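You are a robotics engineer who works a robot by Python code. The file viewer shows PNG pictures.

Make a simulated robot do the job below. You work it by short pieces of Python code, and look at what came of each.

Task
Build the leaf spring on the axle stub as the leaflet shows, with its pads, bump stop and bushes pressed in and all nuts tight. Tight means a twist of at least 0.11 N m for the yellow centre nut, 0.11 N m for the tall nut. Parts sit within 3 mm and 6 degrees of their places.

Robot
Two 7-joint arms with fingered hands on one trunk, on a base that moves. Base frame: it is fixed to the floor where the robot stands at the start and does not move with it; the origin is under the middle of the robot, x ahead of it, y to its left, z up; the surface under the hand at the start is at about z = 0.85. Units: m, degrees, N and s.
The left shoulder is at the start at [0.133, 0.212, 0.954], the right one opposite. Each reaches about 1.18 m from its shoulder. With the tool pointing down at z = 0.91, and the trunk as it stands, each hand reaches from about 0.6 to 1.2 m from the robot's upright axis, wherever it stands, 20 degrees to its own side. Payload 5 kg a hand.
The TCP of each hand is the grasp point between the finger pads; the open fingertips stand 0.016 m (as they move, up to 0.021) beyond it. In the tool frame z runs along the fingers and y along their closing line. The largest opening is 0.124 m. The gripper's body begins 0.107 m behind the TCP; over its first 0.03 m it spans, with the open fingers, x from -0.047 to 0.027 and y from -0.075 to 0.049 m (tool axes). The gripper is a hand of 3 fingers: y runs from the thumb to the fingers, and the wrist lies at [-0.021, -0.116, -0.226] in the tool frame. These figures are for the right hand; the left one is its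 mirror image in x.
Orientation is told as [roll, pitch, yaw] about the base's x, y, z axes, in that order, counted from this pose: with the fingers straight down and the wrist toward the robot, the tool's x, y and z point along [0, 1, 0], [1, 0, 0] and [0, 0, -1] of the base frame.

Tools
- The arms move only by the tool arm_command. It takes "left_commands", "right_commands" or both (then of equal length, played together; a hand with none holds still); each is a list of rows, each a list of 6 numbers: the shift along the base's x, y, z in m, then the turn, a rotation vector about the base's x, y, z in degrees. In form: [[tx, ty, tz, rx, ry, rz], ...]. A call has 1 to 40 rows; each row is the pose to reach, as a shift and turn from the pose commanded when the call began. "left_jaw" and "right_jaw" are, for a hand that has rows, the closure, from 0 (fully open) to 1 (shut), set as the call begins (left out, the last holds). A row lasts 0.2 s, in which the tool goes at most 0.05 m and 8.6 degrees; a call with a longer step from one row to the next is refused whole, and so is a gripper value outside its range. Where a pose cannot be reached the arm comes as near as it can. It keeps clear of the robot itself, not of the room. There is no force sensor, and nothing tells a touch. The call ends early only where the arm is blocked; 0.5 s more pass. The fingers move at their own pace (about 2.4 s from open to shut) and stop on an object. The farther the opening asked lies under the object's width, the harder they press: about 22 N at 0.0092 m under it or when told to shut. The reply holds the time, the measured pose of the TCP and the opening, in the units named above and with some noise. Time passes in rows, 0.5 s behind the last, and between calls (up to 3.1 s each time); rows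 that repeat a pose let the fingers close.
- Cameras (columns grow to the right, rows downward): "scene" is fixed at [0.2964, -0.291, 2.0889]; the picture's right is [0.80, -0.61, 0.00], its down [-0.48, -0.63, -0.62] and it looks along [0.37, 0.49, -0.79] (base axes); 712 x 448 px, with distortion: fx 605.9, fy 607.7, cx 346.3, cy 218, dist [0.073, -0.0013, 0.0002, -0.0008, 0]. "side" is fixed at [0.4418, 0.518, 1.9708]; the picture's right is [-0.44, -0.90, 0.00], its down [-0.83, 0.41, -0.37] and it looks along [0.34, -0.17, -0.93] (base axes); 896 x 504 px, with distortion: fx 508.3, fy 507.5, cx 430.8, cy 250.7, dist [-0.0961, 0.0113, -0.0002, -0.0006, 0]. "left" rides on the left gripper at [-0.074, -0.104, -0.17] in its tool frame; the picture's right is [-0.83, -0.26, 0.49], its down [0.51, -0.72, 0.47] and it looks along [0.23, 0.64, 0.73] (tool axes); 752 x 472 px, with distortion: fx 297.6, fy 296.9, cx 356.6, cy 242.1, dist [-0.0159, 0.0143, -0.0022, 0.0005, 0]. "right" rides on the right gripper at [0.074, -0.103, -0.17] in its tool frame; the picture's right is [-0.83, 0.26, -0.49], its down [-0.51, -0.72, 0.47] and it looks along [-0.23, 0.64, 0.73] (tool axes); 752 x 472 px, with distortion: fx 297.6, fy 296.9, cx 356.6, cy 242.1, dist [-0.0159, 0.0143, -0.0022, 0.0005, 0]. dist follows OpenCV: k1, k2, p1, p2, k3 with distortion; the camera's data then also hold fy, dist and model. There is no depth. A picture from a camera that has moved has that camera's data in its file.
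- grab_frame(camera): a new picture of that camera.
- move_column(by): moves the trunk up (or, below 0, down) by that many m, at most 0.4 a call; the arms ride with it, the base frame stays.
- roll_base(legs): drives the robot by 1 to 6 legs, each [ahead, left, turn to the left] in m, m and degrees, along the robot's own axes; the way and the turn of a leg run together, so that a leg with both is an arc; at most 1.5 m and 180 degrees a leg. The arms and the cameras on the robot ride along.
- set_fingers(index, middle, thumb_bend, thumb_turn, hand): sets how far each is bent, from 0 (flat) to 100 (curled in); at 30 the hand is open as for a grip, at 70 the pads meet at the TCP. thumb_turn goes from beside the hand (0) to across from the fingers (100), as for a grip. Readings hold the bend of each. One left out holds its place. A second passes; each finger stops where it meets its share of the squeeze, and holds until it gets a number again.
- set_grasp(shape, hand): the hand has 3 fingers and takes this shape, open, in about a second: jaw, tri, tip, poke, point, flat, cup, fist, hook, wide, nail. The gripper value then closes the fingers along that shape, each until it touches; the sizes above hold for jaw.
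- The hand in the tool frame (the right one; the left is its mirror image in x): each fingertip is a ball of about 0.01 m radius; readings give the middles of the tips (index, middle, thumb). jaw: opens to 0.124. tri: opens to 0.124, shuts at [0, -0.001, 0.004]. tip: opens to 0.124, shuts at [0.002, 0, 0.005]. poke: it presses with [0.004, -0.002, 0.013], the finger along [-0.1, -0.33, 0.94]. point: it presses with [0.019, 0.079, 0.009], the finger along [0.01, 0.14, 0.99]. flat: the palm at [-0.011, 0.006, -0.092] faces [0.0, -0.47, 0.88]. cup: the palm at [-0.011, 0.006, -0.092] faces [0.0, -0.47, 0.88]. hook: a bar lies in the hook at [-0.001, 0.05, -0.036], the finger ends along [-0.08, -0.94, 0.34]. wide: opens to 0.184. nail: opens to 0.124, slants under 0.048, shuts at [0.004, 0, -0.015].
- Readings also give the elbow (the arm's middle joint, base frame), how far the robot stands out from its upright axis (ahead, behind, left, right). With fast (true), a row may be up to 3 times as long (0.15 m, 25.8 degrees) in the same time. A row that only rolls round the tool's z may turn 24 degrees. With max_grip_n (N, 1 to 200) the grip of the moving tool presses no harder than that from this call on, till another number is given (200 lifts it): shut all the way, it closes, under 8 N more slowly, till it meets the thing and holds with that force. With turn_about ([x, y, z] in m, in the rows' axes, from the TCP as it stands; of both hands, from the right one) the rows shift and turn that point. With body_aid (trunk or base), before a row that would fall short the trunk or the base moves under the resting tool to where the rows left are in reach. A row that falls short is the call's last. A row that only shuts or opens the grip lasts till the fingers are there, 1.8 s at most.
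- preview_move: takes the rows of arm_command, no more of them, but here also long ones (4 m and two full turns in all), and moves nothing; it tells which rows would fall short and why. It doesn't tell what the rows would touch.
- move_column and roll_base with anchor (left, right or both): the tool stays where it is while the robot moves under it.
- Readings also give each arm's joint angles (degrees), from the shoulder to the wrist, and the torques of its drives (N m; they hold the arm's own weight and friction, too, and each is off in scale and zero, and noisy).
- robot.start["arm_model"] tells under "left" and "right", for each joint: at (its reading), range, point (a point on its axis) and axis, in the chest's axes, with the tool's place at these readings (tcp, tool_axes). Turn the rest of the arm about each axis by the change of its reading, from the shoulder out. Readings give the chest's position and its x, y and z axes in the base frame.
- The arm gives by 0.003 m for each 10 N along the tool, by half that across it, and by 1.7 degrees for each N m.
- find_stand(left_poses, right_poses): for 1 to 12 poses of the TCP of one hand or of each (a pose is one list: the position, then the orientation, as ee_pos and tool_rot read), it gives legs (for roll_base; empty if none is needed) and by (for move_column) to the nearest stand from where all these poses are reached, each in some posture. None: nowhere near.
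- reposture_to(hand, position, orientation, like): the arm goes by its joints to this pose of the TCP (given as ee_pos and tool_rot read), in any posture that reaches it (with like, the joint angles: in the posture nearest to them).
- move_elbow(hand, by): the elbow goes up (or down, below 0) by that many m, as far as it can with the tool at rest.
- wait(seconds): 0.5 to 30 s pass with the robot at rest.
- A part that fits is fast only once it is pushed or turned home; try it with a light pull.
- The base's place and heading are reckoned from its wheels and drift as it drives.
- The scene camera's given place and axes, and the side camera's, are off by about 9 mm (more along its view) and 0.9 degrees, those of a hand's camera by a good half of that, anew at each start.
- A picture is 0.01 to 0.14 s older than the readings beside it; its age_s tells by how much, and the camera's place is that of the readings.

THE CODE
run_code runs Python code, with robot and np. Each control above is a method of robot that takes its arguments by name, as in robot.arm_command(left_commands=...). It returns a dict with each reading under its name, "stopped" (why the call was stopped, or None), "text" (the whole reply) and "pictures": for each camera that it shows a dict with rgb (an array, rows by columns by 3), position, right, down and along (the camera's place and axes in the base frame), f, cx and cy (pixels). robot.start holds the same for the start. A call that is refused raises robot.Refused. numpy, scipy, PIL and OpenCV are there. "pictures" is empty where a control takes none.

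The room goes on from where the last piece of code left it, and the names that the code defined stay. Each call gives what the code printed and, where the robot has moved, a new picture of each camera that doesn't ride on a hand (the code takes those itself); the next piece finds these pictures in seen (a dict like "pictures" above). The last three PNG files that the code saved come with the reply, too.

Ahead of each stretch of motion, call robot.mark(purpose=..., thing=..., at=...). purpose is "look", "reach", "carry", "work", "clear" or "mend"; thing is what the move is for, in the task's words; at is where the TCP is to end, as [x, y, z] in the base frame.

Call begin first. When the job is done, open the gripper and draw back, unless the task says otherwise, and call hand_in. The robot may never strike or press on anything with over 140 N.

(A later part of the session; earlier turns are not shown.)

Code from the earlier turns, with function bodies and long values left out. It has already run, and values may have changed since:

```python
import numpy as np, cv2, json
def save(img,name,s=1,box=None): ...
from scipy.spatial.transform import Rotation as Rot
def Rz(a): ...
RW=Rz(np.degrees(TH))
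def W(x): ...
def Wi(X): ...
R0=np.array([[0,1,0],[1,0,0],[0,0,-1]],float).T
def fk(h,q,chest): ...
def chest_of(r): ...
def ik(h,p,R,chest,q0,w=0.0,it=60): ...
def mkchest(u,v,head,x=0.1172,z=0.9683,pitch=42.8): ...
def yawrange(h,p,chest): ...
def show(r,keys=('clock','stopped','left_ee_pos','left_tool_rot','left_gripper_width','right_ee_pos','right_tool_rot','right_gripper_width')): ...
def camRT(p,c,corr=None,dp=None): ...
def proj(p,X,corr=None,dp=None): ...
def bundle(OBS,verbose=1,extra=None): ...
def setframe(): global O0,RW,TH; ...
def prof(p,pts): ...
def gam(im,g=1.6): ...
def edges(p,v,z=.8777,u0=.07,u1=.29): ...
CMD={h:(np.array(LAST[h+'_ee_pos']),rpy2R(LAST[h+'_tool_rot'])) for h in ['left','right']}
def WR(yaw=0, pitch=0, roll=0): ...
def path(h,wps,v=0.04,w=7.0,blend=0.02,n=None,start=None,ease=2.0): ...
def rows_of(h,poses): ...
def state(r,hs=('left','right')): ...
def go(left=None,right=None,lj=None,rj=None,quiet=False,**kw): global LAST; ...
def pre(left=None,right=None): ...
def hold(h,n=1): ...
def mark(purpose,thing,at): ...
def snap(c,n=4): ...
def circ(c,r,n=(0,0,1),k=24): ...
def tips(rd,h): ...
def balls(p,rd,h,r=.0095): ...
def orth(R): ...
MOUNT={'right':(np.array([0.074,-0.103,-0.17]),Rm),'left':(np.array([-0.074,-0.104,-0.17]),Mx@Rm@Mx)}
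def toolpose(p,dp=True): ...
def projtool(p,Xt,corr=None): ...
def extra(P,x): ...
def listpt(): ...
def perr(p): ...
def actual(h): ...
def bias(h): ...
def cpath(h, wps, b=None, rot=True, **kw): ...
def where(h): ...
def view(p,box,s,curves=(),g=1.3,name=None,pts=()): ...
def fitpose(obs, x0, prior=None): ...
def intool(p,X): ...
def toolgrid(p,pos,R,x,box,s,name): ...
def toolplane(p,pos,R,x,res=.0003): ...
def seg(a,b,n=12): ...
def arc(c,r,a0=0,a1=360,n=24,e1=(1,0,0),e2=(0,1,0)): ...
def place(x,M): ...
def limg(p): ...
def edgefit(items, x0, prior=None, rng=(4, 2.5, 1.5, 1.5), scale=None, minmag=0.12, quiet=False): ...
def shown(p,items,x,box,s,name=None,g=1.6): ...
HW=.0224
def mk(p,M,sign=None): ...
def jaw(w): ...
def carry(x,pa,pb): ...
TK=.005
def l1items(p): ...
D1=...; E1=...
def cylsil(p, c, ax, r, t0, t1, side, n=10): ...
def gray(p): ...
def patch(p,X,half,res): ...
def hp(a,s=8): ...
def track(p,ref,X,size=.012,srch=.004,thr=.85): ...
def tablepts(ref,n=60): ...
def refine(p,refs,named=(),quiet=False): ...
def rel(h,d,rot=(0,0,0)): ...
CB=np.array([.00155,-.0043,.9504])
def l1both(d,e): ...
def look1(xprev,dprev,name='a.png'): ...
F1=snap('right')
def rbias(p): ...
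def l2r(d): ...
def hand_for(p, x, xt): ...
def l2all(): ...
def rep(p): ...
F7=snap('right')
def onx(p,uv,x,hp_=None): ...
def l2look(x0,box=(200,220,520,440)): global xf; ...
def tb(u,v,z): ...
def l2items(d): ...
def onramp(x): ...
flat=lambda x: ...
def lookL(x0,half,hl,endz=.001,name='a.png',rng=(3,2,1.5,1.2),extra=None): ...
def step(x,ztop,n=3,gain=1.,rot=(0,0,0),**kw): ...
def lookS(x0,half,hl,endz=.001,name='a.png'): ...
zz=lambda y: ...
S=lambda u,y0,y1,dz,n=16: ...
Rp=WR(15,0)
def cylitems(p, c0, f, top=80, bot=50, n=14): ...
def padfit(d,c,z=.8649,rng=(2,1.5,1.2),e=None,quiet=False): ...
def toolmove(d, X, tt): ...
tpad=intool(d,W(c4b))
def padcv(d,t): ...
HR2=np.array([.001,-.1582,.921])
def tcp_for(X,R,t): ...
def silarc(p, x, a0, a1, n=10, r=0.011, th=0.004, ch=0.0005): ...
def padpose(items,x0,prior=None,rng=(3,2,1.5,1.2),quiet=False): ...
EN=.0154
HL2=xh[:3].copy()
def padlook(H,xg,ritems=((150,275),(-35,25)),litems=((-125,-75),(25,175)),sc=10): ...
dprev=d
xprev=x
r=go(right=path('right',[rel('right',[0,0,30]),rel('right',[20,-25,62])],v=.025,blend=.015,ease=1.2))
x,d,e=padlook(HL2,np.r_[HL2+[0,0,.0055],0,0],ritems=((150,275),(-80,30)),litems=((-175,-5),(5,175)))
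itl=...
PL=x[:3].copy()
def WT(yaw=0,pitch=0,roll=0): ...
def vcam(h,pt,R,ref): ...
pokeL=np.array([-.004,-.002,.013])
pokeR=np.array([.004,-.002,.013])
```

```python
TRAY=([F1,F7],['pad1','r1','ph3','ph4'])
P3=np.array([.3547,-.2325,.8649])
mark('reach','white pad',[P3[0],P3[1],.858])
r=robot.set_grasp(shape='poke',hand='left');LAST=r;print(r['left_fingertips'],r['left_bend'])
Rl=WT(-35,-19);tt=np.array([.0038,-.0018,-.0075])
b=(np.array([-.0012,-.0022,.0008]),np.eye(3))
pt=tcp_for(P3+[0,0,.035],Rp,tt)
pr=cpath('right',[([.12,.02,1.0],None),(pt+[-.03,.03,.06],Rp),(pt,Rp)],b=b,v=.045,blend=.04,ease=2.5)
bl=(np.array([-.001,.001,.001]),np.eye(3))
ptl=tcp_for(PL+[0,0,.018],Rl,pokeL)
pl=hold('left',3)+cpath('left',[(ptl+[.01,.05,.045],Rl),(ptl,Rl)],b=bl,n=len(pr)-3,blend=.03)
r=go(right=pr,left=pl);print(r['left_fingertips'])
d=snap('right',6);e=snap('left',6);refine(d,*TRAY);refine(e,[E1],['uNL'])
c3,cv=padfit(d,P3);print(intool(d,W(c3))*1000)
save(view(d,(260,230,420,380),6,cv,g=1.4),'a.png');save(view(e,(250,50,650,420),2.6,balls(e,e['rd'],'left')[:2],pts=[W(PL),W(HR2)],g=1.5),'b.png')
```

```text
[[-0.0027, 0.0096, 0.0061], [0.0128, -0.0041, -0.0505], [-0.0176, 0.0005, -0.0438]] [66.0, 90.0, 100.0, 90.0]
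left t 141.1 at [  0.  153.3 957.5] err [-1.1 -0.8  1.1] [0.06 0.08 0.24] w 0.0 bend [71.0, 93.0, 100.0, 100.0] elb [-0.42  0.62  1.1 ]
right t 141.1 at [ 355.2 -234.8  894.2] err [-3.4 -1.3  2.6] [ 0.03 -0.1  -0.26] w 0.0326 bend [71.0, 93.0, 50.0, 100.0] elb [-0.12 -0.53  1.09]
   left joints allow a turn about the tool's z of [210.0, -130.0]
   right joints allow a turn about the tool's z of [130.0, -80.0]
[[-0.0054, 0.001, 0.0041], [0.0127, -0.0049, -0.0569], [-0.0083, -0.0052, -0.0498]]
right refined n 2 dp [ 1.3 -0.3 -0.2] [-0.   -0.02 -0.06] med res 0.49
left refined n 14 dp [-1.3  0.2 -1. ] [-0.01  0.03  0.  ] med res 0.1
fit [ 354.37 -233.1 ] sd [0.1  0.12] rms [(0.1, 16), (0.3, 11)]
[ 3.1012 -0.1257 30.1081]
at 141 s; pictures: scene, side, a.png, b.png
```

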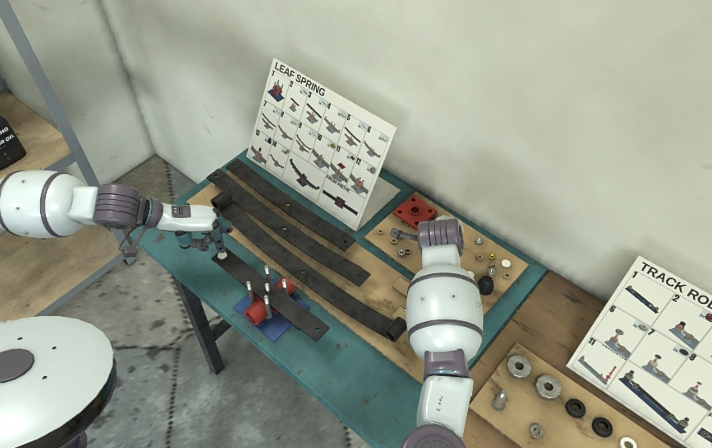

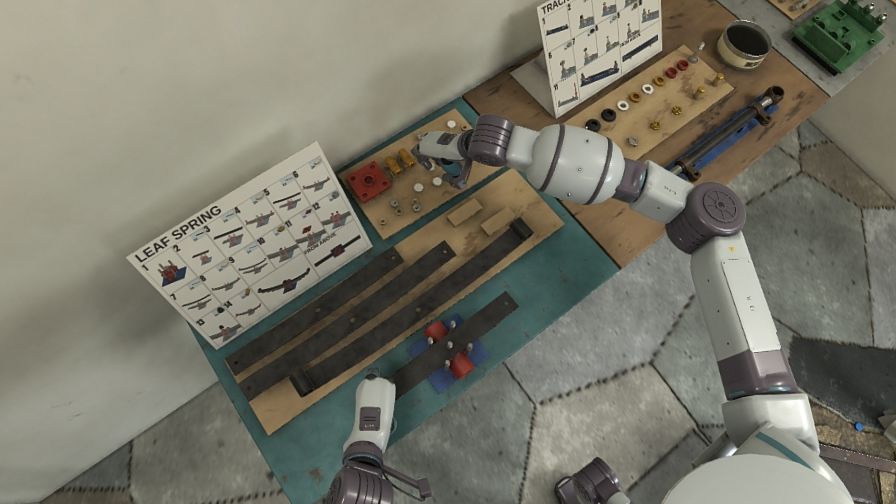

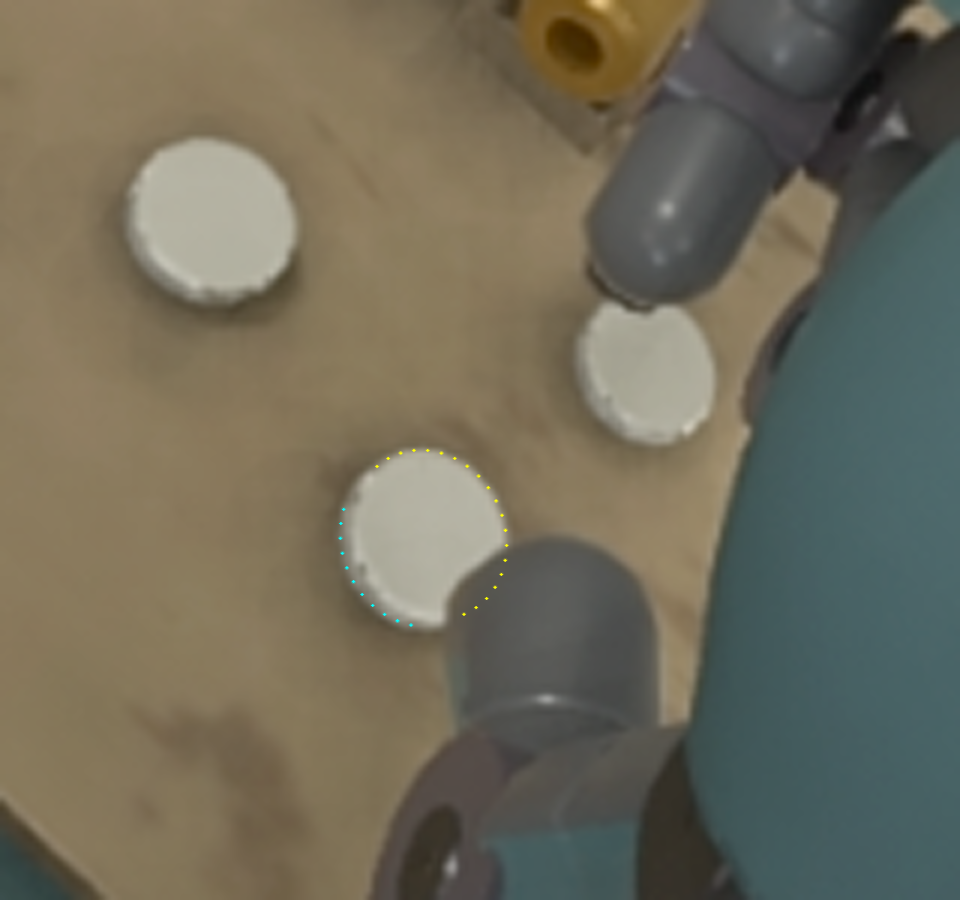

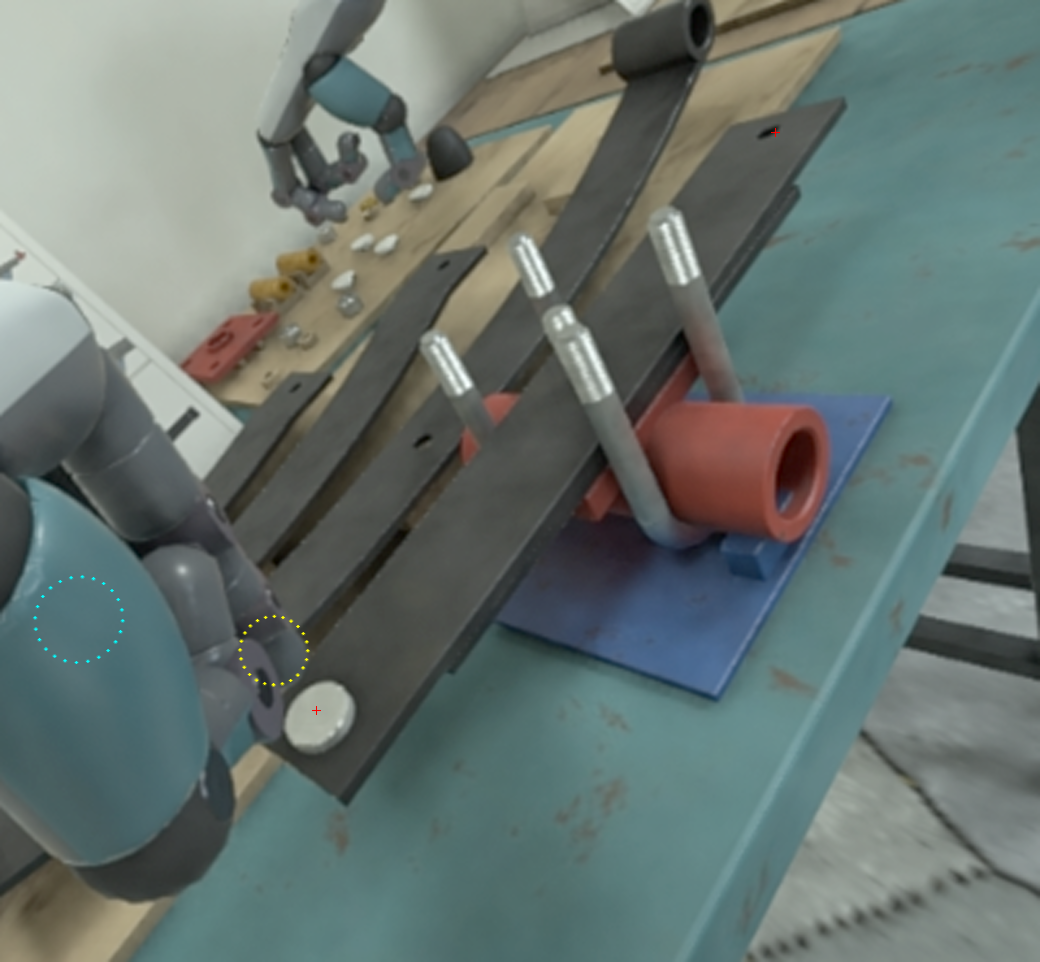

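```python
def padpick(d,c,tt=(3.8,-1.8,-7.0)):
    mv=toolmove(d,c,tt);print('mv',mv)
    r=go(right=path('right',[rel('right',[mv[0],mv[1],-12]),rel('right',mv)],n=5,ease=1.5,blend=.005),quiet=True)
    d=snap('right',4);refine(d,*TRAY,quiet=True);c2,cv=padfit(d,c);t=intool(d,W(c2))*1000;print('in tool',np.round(t,1),'TCP z',round(toolpose(d)[0][2]*1000,1),round(toolpose(d,False)[0][2]*1000,1),r['right_joint torques'])
    return d,c2,t,cv
d,c3,t,cv=padpick(d,c3)
save(view(d,(300,230,420,380),7,cv,g=1.4),'a.png')
```

```text
mv [  1.9211  -0.2528 -37.1019]
fit [ 354.57 -231.49] sd [0.07 0.08] rms [(0.09, 20), (0.11, 10)]
in tool [  6.9  -4.3 -10.7] TCP z 854.2 855.4 [44.6, 3.52, 21.1, -3.72, -0.55, 0.72, -0.4]
at 142 s; pictures: scene, side, a.png
```

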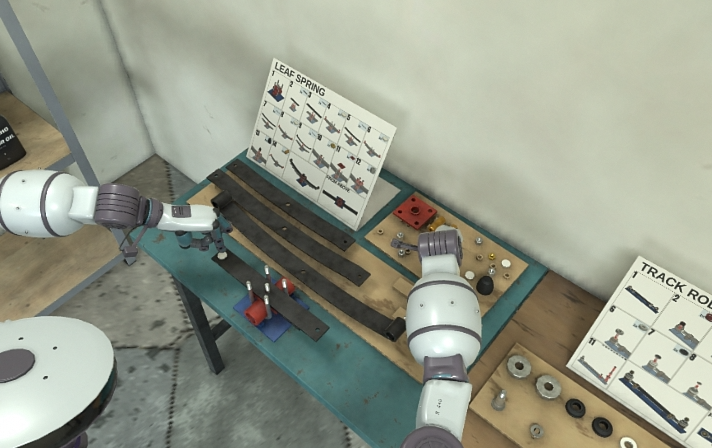

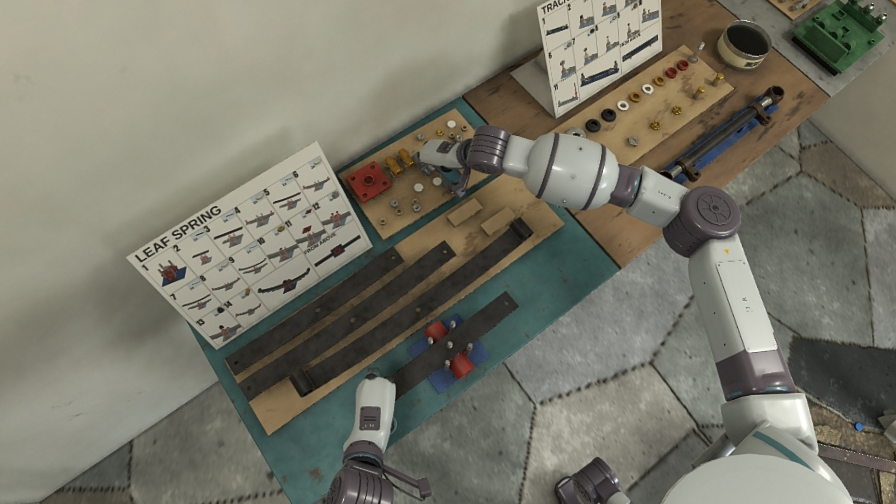

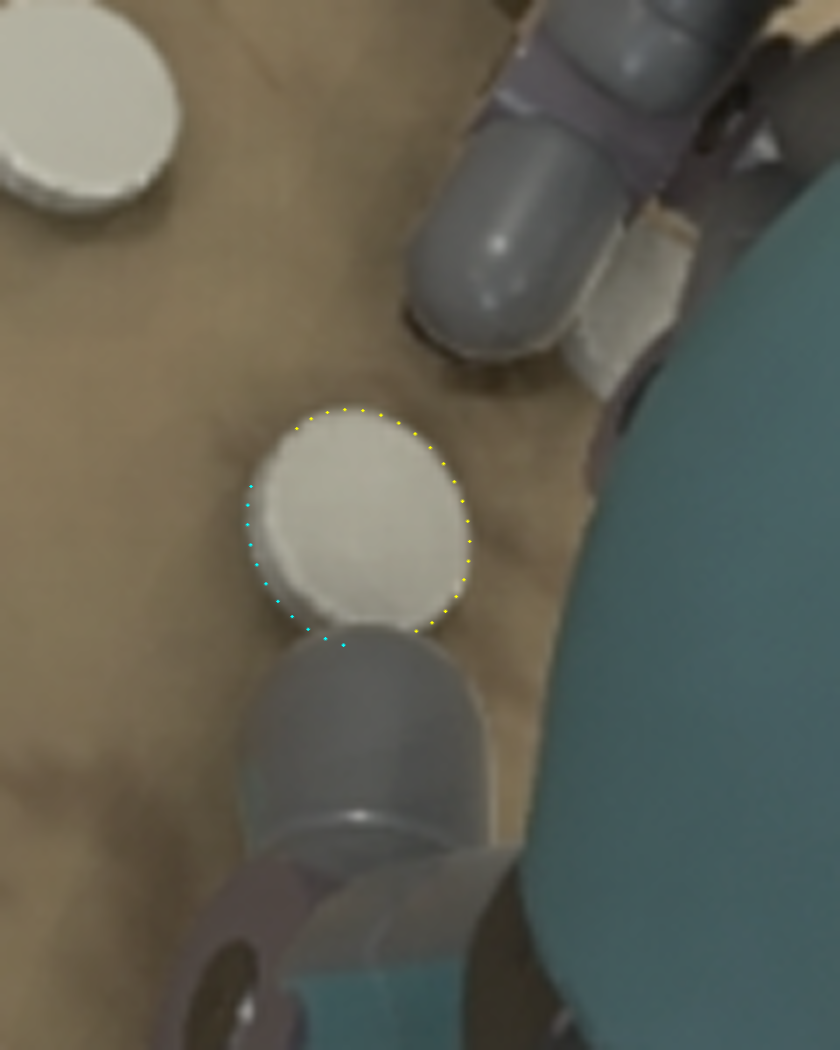

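```python
mv=toolmove(d,c3,(4.2,-2.2,-8.0));print(mv)
r=go(right=path('right',[rel('right',mv)],n=1),quiet=True)
def padin(c):
    d=snap('right',4);refine(d,*TRAY,quiet=True);c2,cv=padfit(d,c);t=intool(d,W(c2))*1000;print('in tool',np.round(t,1),'TCP z',round(toolpose(d)[0][2]*1000,1),round(toolpose(d,False)[0][2]*1000,1));return d,c2,t,cv
d,c3,t,cv=padin(c3)
if abs(t[0]-3.8)<1.3 and abs(t[1]+1.8)<2.5 and abs(t[2]+7.3)<1.8:
    r=go(right=hold('right',1),rj=1.0,max_grip_n=6);print(r['right_fingertips'])
    d0=snap('right',6)
    mark('carry','white pad',[.005,-.16,.925])
    r=go(right=path('right',[rel('right',[0,0,32])],n=5,ease=1))
    d=snap('right',6)
    save(np.hstack([view(d0,(325,270,385,340),12,padcv(d0,tpad),g=1.4),view(d,(325,270,385,340),12,padcv(d,tpad),g=1.4)]),'a.png')
```

```text
[-2.7025  2.1285  2.7121]
fit [ 354.45 -232.67] sd [0.09 0.1 ] rms [(0.11, 20), (0.2, 10)]
in tool [ 2.9 -0.6 -7.3] TCP z 857.6 858.7
right t 144.8 at [ 354.6 -233.1  858.4] err [-3.3 -1.5  1.2] [-0.14 -0.24 -0.36] w 0.014 bend [74.0, 96.0, 50.0, 100.0] elb [-0.12 -0.53  1.07]
   right joints allow a turn about the tool's z of [130.0, -80.0]
[[0.0056, 0.0154, -0.0152], [-0.0135, -0.0047, -0.0631], [0.0027, -0.0207, -0.0167]]
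right t 146.2 at [ 356.2 -234.2  890.3] err [-1.7 -2.6  1.1] [-0.14 -0.24 -0.36] w 0.0124 bend [74.0, 100.0, 50.0, 100.0] elb [-0.12 -0.53  1.09]
   right joints allow a turn about the tool's z of [130.0, -80.0]
at 146 s; pictures: scene, side, a.png
```

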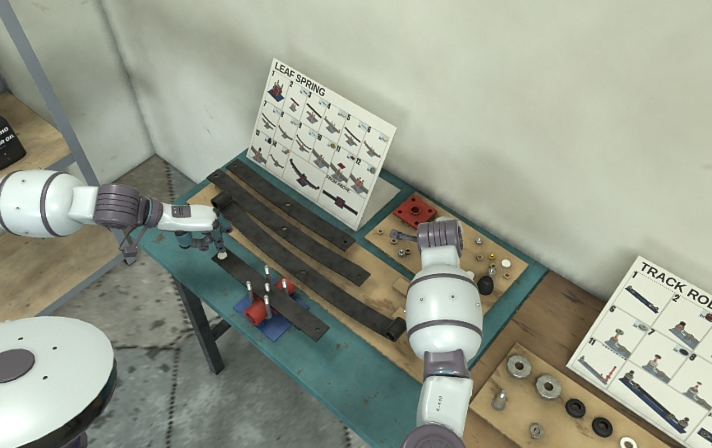

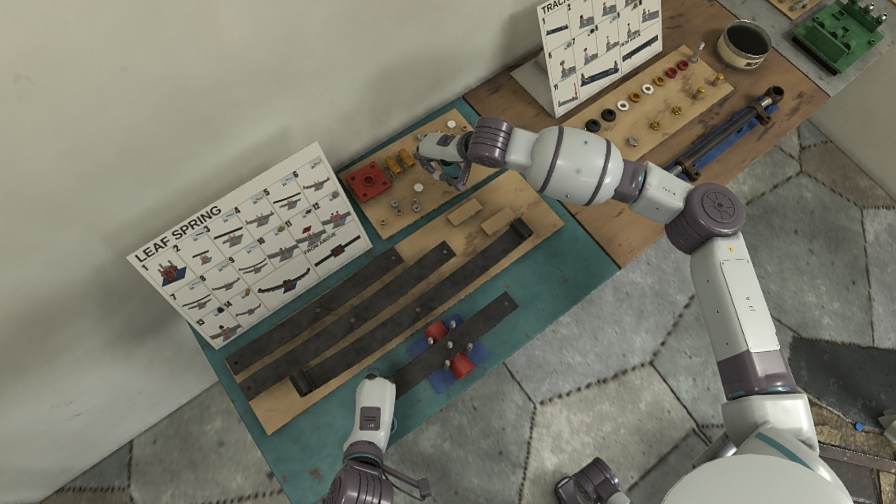

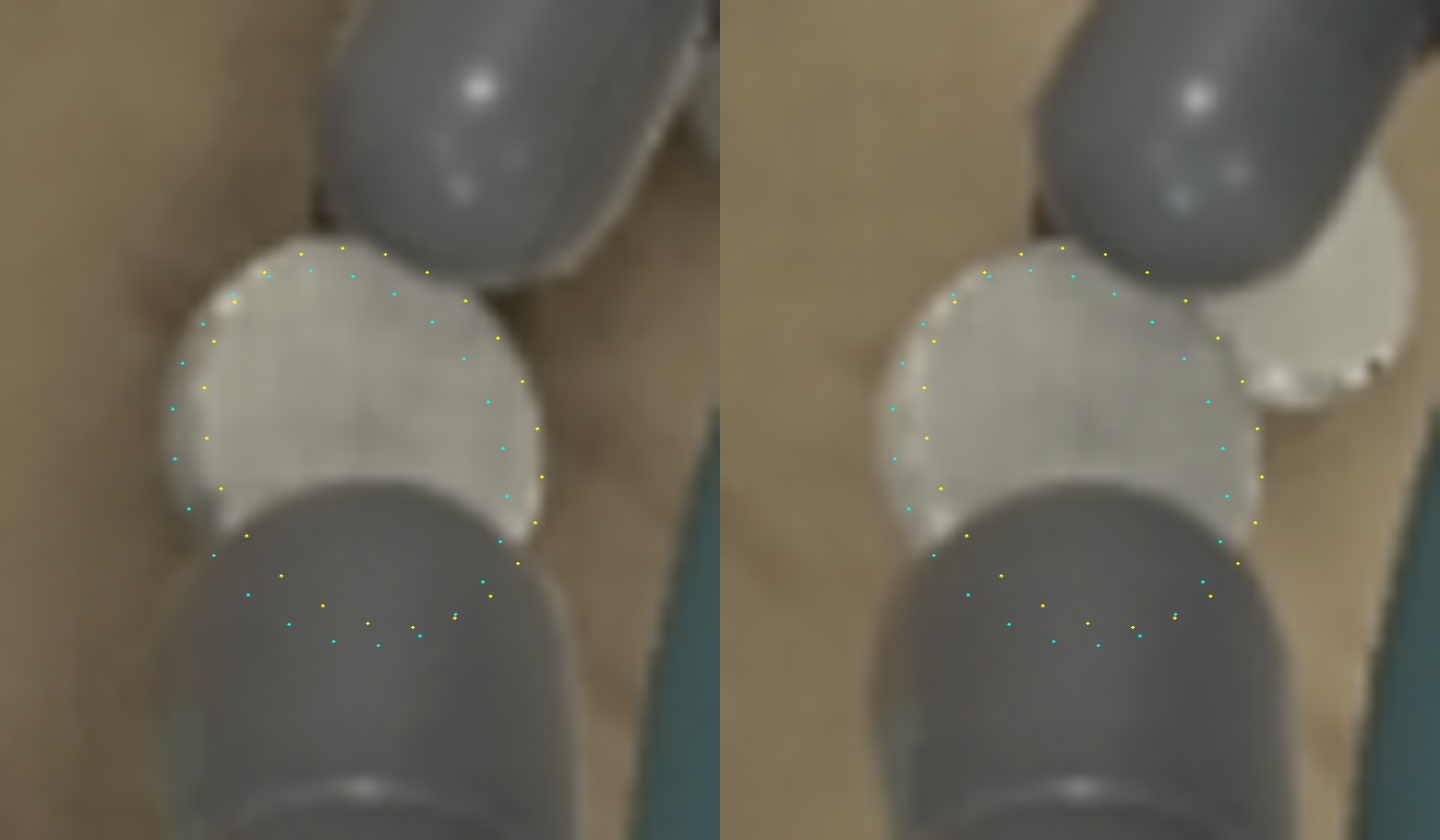

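```python
tpad=np.array([.0033,-.0012,-.0056])
HR2=np.array([.0045,-.1582,.921])
pt=tcp_for(HR2+[0,0,.042],Rp,tpad)
b=(np.array([-.0018,-.0018,.0008]),np.eye(3))
pth=cpath('right',[([.33,-.228,.965],None),([.08,-.175,.985],None),(pt,Rp)],b=b,v=.045,blend=.04,ease=2.5)
r=go(right=pth)
d=snap('right',8);e=snap('left',8);refine(d,[D1],['uNL']);refine(e,[E1],['uNL'])
hole=circ(W(HR2),.0045);ce=proj(e,W(HR2+[0,0,.02]))
save(np.hstack([view(d,(280,260,400,380),6.5,padcv(d,tpad)+[hole],g=1.4),view(e,(ce[0]-40,ce[1]-40,ce[0]+38,ce[1]+38),10,padcv(d,tpad)+[hole],g=1.4)[:780]]),'a.png')
```

```text
right t 148.9 at [   6.6 -161.1  956.3] err [-1.7 -1.8 -0.3] [-0.12 -0.34 -0.26] w 0.0123 bend [74.0, 100.0, 50.0, 100.0] elb [-0.21 -0.64  1.13]
   right joints allow a turn about the tool's z of [120.0, -230.0]
right refined n 2 dp [-1.  -1.5  0.6] [-0.14  0.   -0.05] med res 0.4
left refined n 13 dp [-1.2  0.2 -1.1] [-0.02  0.03  0.02] med res 0.12
at 149 s; pictures: scene, side, a.png
```

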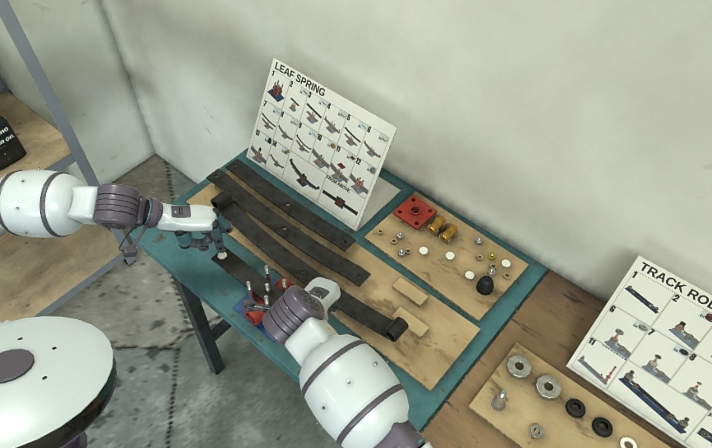

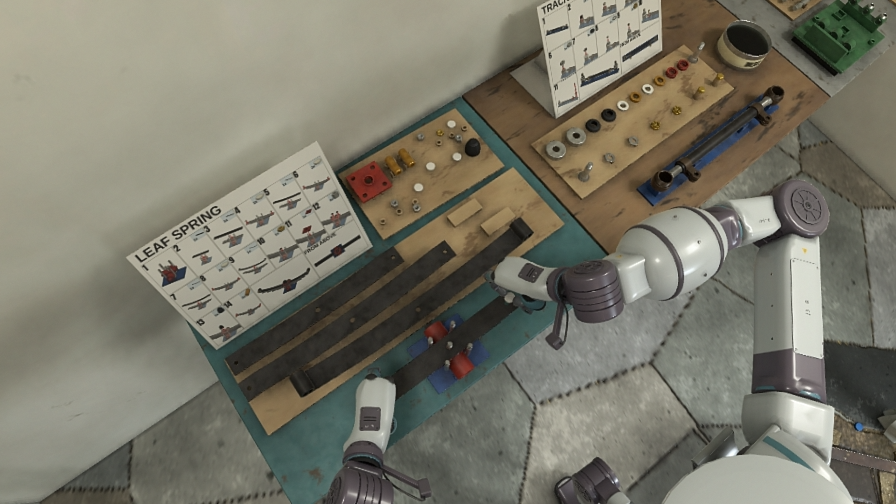

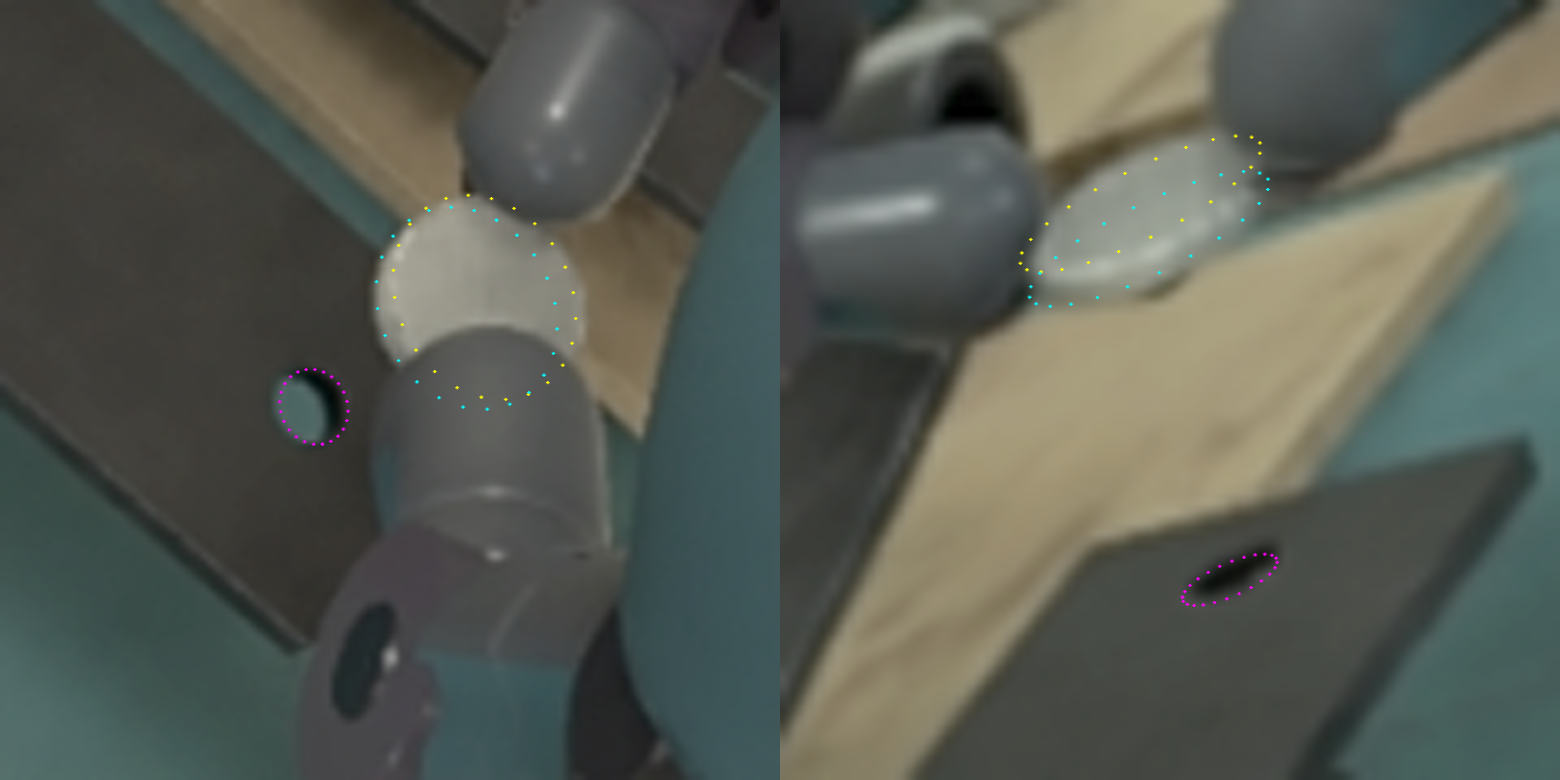

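```python
def holefit(ps,H,r=.0044,rng=(2,1.5,1.2)):
    its=[(p,lambda x:W(arc(x[:3],r,n=20))) for p in ps]
    return edgefit(its,H,rng=rng),its
H,ith=holefit([d,e],HR2)
pos,R=toolpose(d);c0=Wi(pos+R@tpad)
x,its=padpose([(d,150,275),(d,-35,25),(e,-150,-80),(e,30,120)],np.r_[c0,-5,0])
tip=Wi(place(np.r_[x,0],[0,0,-.009]));print('pad-hole',(x[:3]-H)*1000,'tip-hole',(tip-H)*1000,'in tool',intool(d,W(x[:3]))*1000)
xx=np.r_[x,0];top=[place(xx,arc([0,0,0],.0105)),place(xx,arc([0,0,-.009],.0043))]
cv=lambda p:[i[1](x) for i in its if i[0] is p]+[ith[0][1](H)]+top
save(np.hstack([view(d,(300,270,385,348),10,cv(d),g=1.4),view(e,(ce[0]-30,ce[1]-35,ce[0]+30,ce[1]+30),12,cv(e),g=1.4)[:780]]),'a.png')
```

```text
fit [   3.41 -157.33  922.24] sd [0.14 0.15 0.21] rms [(0.11, 18), (0.43, 20)]
fit [   3.74 -157.68  963.15   -8.4    -7.86] sd [0.19 0.16 0.19 1.33 2.18] rms [(0.16, 12), (0.34, 6), (0.18, 6), (0.28, 8)]
pad-hole [ 0.3312 -0.3475 40.9145] tip-hole [ 1.5569 -1.6587 32.0953] in tool [ 2.8996 -1.2581 -5.1194]
at 149 s; pictures: a.png
```

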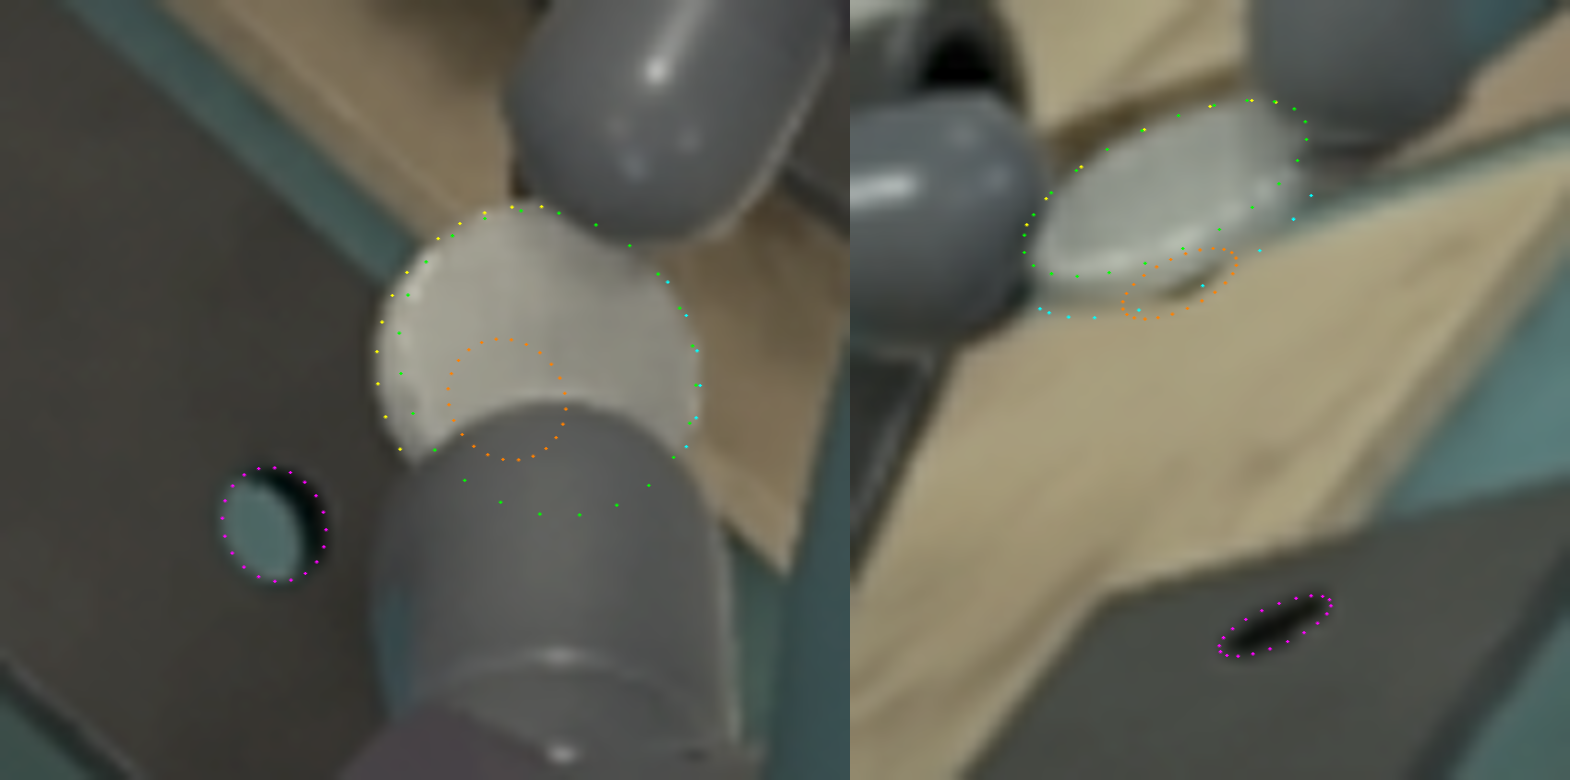

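```python
HR2=H.copy()
def padgo(d,x,H,ztop,rot=(0,0),n=4,tipw=1.):
    Q=Rot.from_rotvec(np.radians([rot[0],rot[1],0]));Rn=Q*Rot.from_rotvec(np.radians([x[3],x[4],0]))
    tipv=Rn.apply([0,0,-.009])*tipw; c=np.r_[H[:2]-tipv[:2],H[2]+ztop]
    pos,R=toolpose(d);pn=c+Q.apply(Wi(pos)-x[:3]);mv=(pn-Wi(pos))*1000;print('mv',np.round(mv,1))
    return go(right=path('right',[rel('right',mv,(rot[0],rot[1],0))],n=n,ease=1))
dprev=d;xprev=x
r=padgo(d,x,HR2,.012,rot=(4,4),n=5)
LI=((-150,-80),(30,120))
x,d,e=padlook(HR2,lambda d:carry(np.r_[xprev,0],dprev,d)[:5],litems=LI)
```

```text
mv [ -1.3   1.4 -29.2]
right t 150.2 at [   6.9 -158.7  927.6] err [-0.1 -0.8  0.2] [ 0.03 -0.12 -0.28] w 0.0123 bend [74.0, 100.0, 50.0, 100.0] elb [-0.22 -0.64  1.11]
   right joints allow a turn about the tool's z of [110.0, -230.0]
fit [   3.13 -156.82  934.4    -5.21   -4.31] sd [0.17 0.12 0.21 1.44 1.83] rms [(0.13, 12), (0.14, 6), (0.77, 6), (0.07, 8)]
pad-hole [-0.3  0.5 12.2] tip [ 0.4 -0.3  3.2] in tool [ 3.2 -1.3 -5.7]
at 150 s; pictures: scene, side, a.png
```

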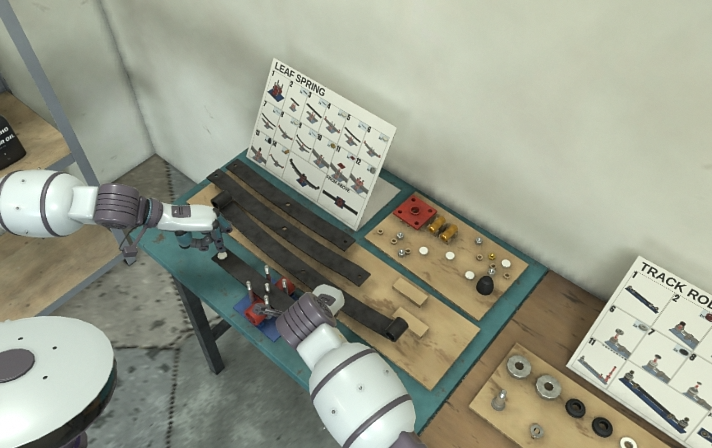

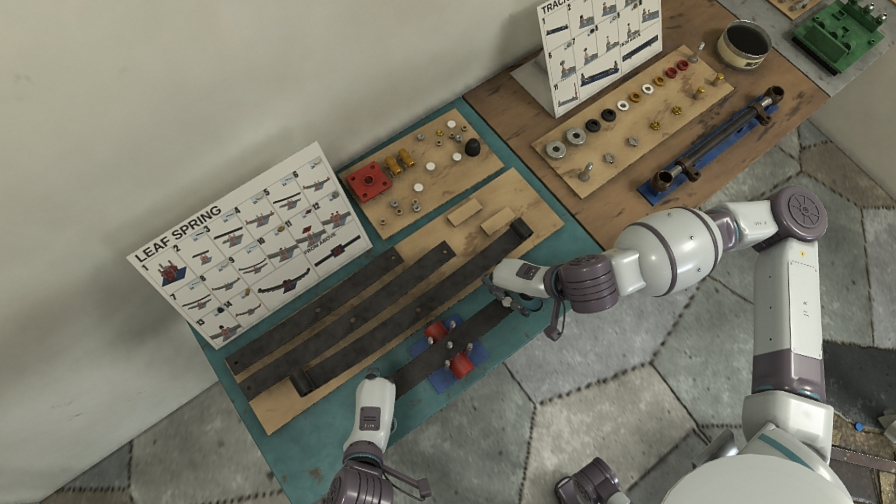

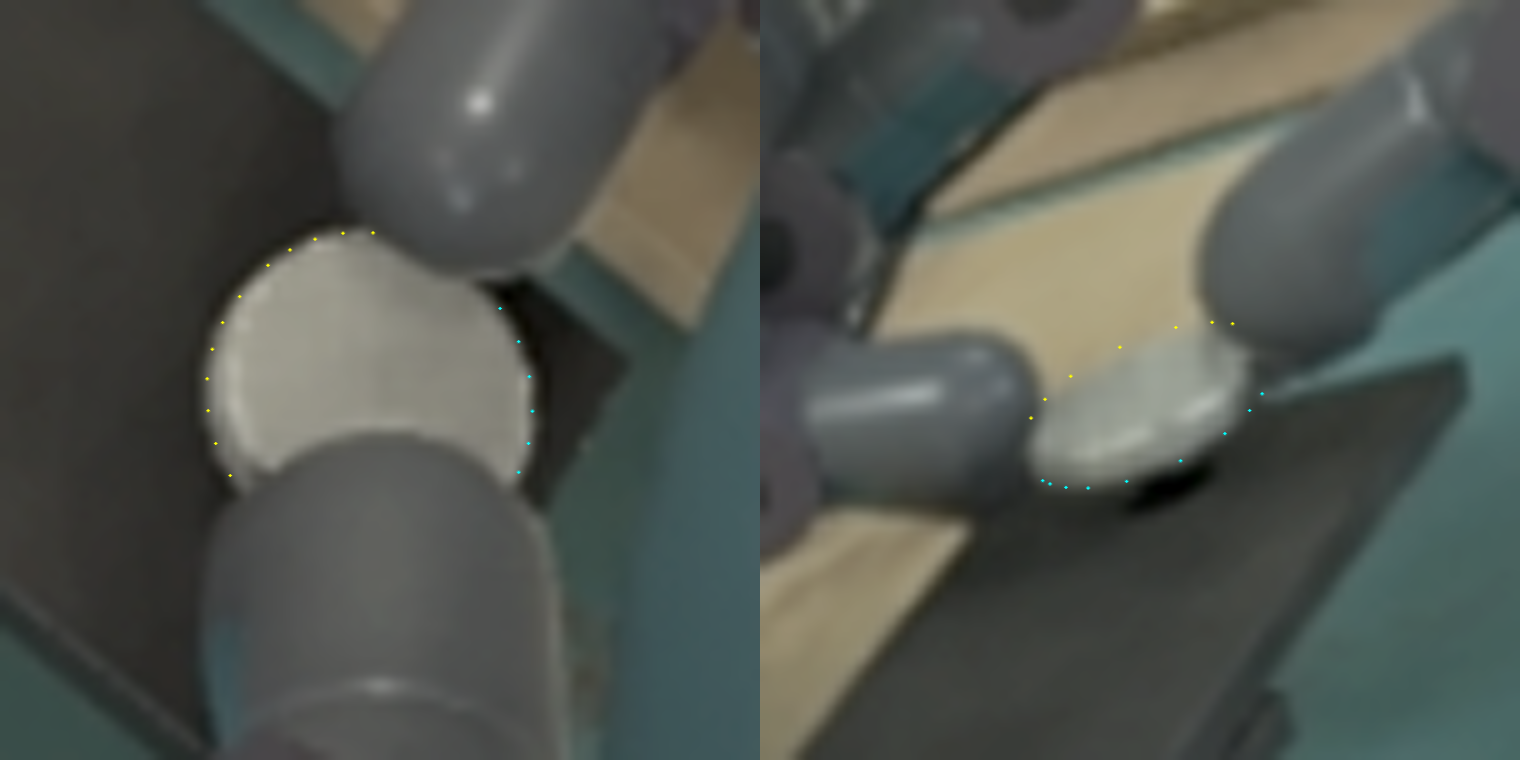

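```python
dprev=d;xprev=x
print(LAST['right_joint torques'])
r=go(right=path('right',[rel('right',[-.2,.2,-8.5])],n=3,ease=.5));print(r['right_joint torques'])
x,d,e=padlook(HR2,lambda d:carry(np.r_[xprev,0],dprev,d)[:5],litems=((-120,-80),(30,120)))
```

```text
[27.73, 3.09, 19.33, -5.31, -0.96, 0.46, -0.38]
right t 151.3 at [   5.9 -160.2  919.8] err [-0.9 -2.5  0.9] [-0.02 -0.34 -0.37] w 0.0123 bend [74.0, 100.0, 50.0, 100.0] elb [-0.22 -0.65  1.11]
   right joints allow a turn about the tool's z of [110.0, -230.0]
[26.77, 2.98, 18.05, -4.89, -0.79, 0.11, -0.42]
fit [   3.19 -157.94  927.63   -1.87   -5.36] sd [0.21 0.12 0.25 1.58 1.67] rms [(0.09, 12), (0.14, 6), (0.99, 4), (0.11, 9)]
pad-hole [-0.2 -0.6  5.4] tip [ 0.6 -0.9 -3.6] in tool [ 3.  -1.4 -5.9]
at 151 s; pictures: scene, side, a.png
```

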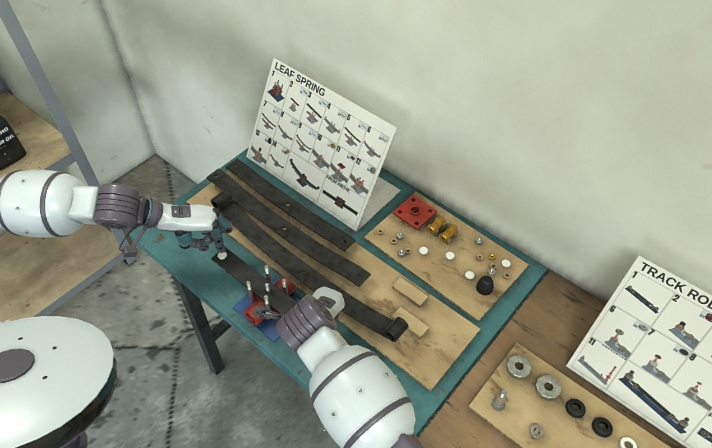

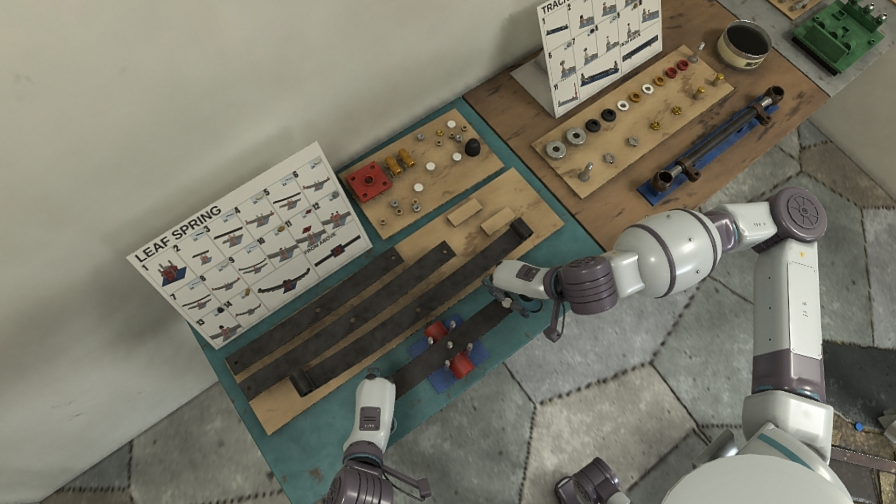

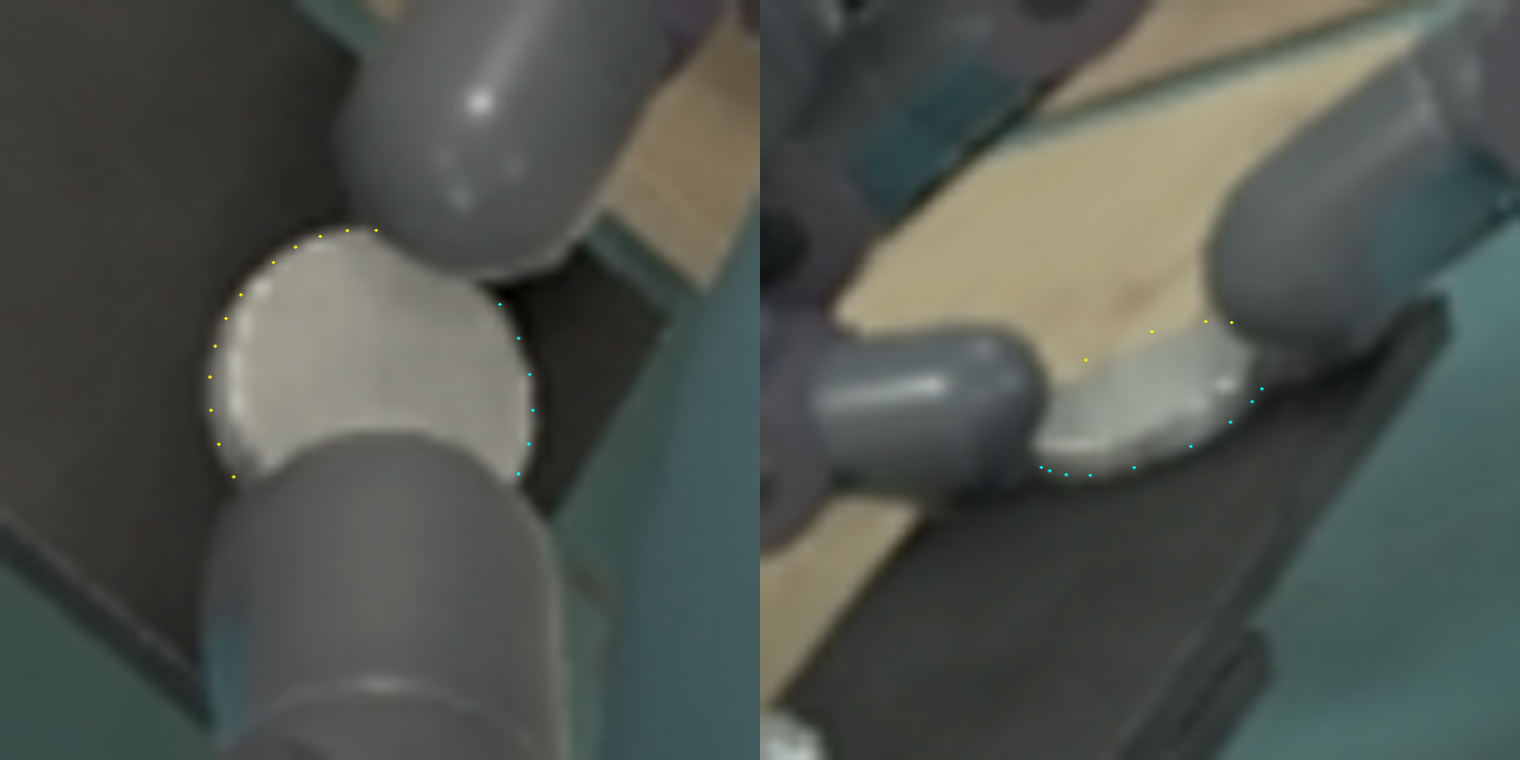

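```python
PR=x[:3].copy();Rr=WT(15,-19)
mark('reach','white pad',tcp_for(PR,Rr,pokeR))
r=go(right=hold('right',1),rj=jaw(.033),quiet=True)
ptr=tcp_for(PR+[0,0,.024],Rr,pokeR)
r=go(right=cpath('right',[(Wi(CMD['right'][0])+[-.001,-.002,.022],None),(ptr,Rr)],b=b,n=5,ease=1,blend=.01),quiet=True)
r=robot.set_grasp(shape='poke',hand='right');LAST=r;print(r['right_fingertips'],r['right_bend'])
d=snap('right',10);e=snap('left',10);refine(d,[D1],['uNL']);refine(e,[E1],['uNL'])
Bd,Be=d,e
def both4(d,e,A,B,s=9,hw=36,g=1.4,cv=()):
    bx=lambda p,X:(lambda c:(round(c[0])-hw,round(c[1])-hw,round(c[0])+hw,round(c[1])+hw))(proj(p,W(X)))
    def vw(p,X):
        im=view(p,bx(p,X),s,cv,g=g);o=np.zeros((2*hw*s,2*hw*s,3),np.uint8);o[:im.shape[0],:im.shape[1]]=im;return o
    return np.vstack([np.hstack([vw(e,A),vw(e,B)]),np.hstack([vw(d,A),vw(d,B)])])
save(both4(d,e,PL,PR),'a.png');save(view(d,(0,0,752,472),1.6,balls(d,d['rd'],'right')[:1],g=1.4),'b.png')
```

```text
[[0.0027, 0.0094, 0.0056], [-0.0138, -0.0034, -0.0538], [0.0161, -0.0001, -0.0449]] [65.0, 91.0, 100.0, 91.0]
right refined n 2 dp [-1.5 -1.3 -0.2] [-0.07  0.05 -0.03] med res 0.28
left refined n 13 dp [-1.5  1.3 -1.3] [ 0.05 -0.04 -0.02] med res 0.15
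at 156 s; pictures: scene, side, a.png, b.png
```

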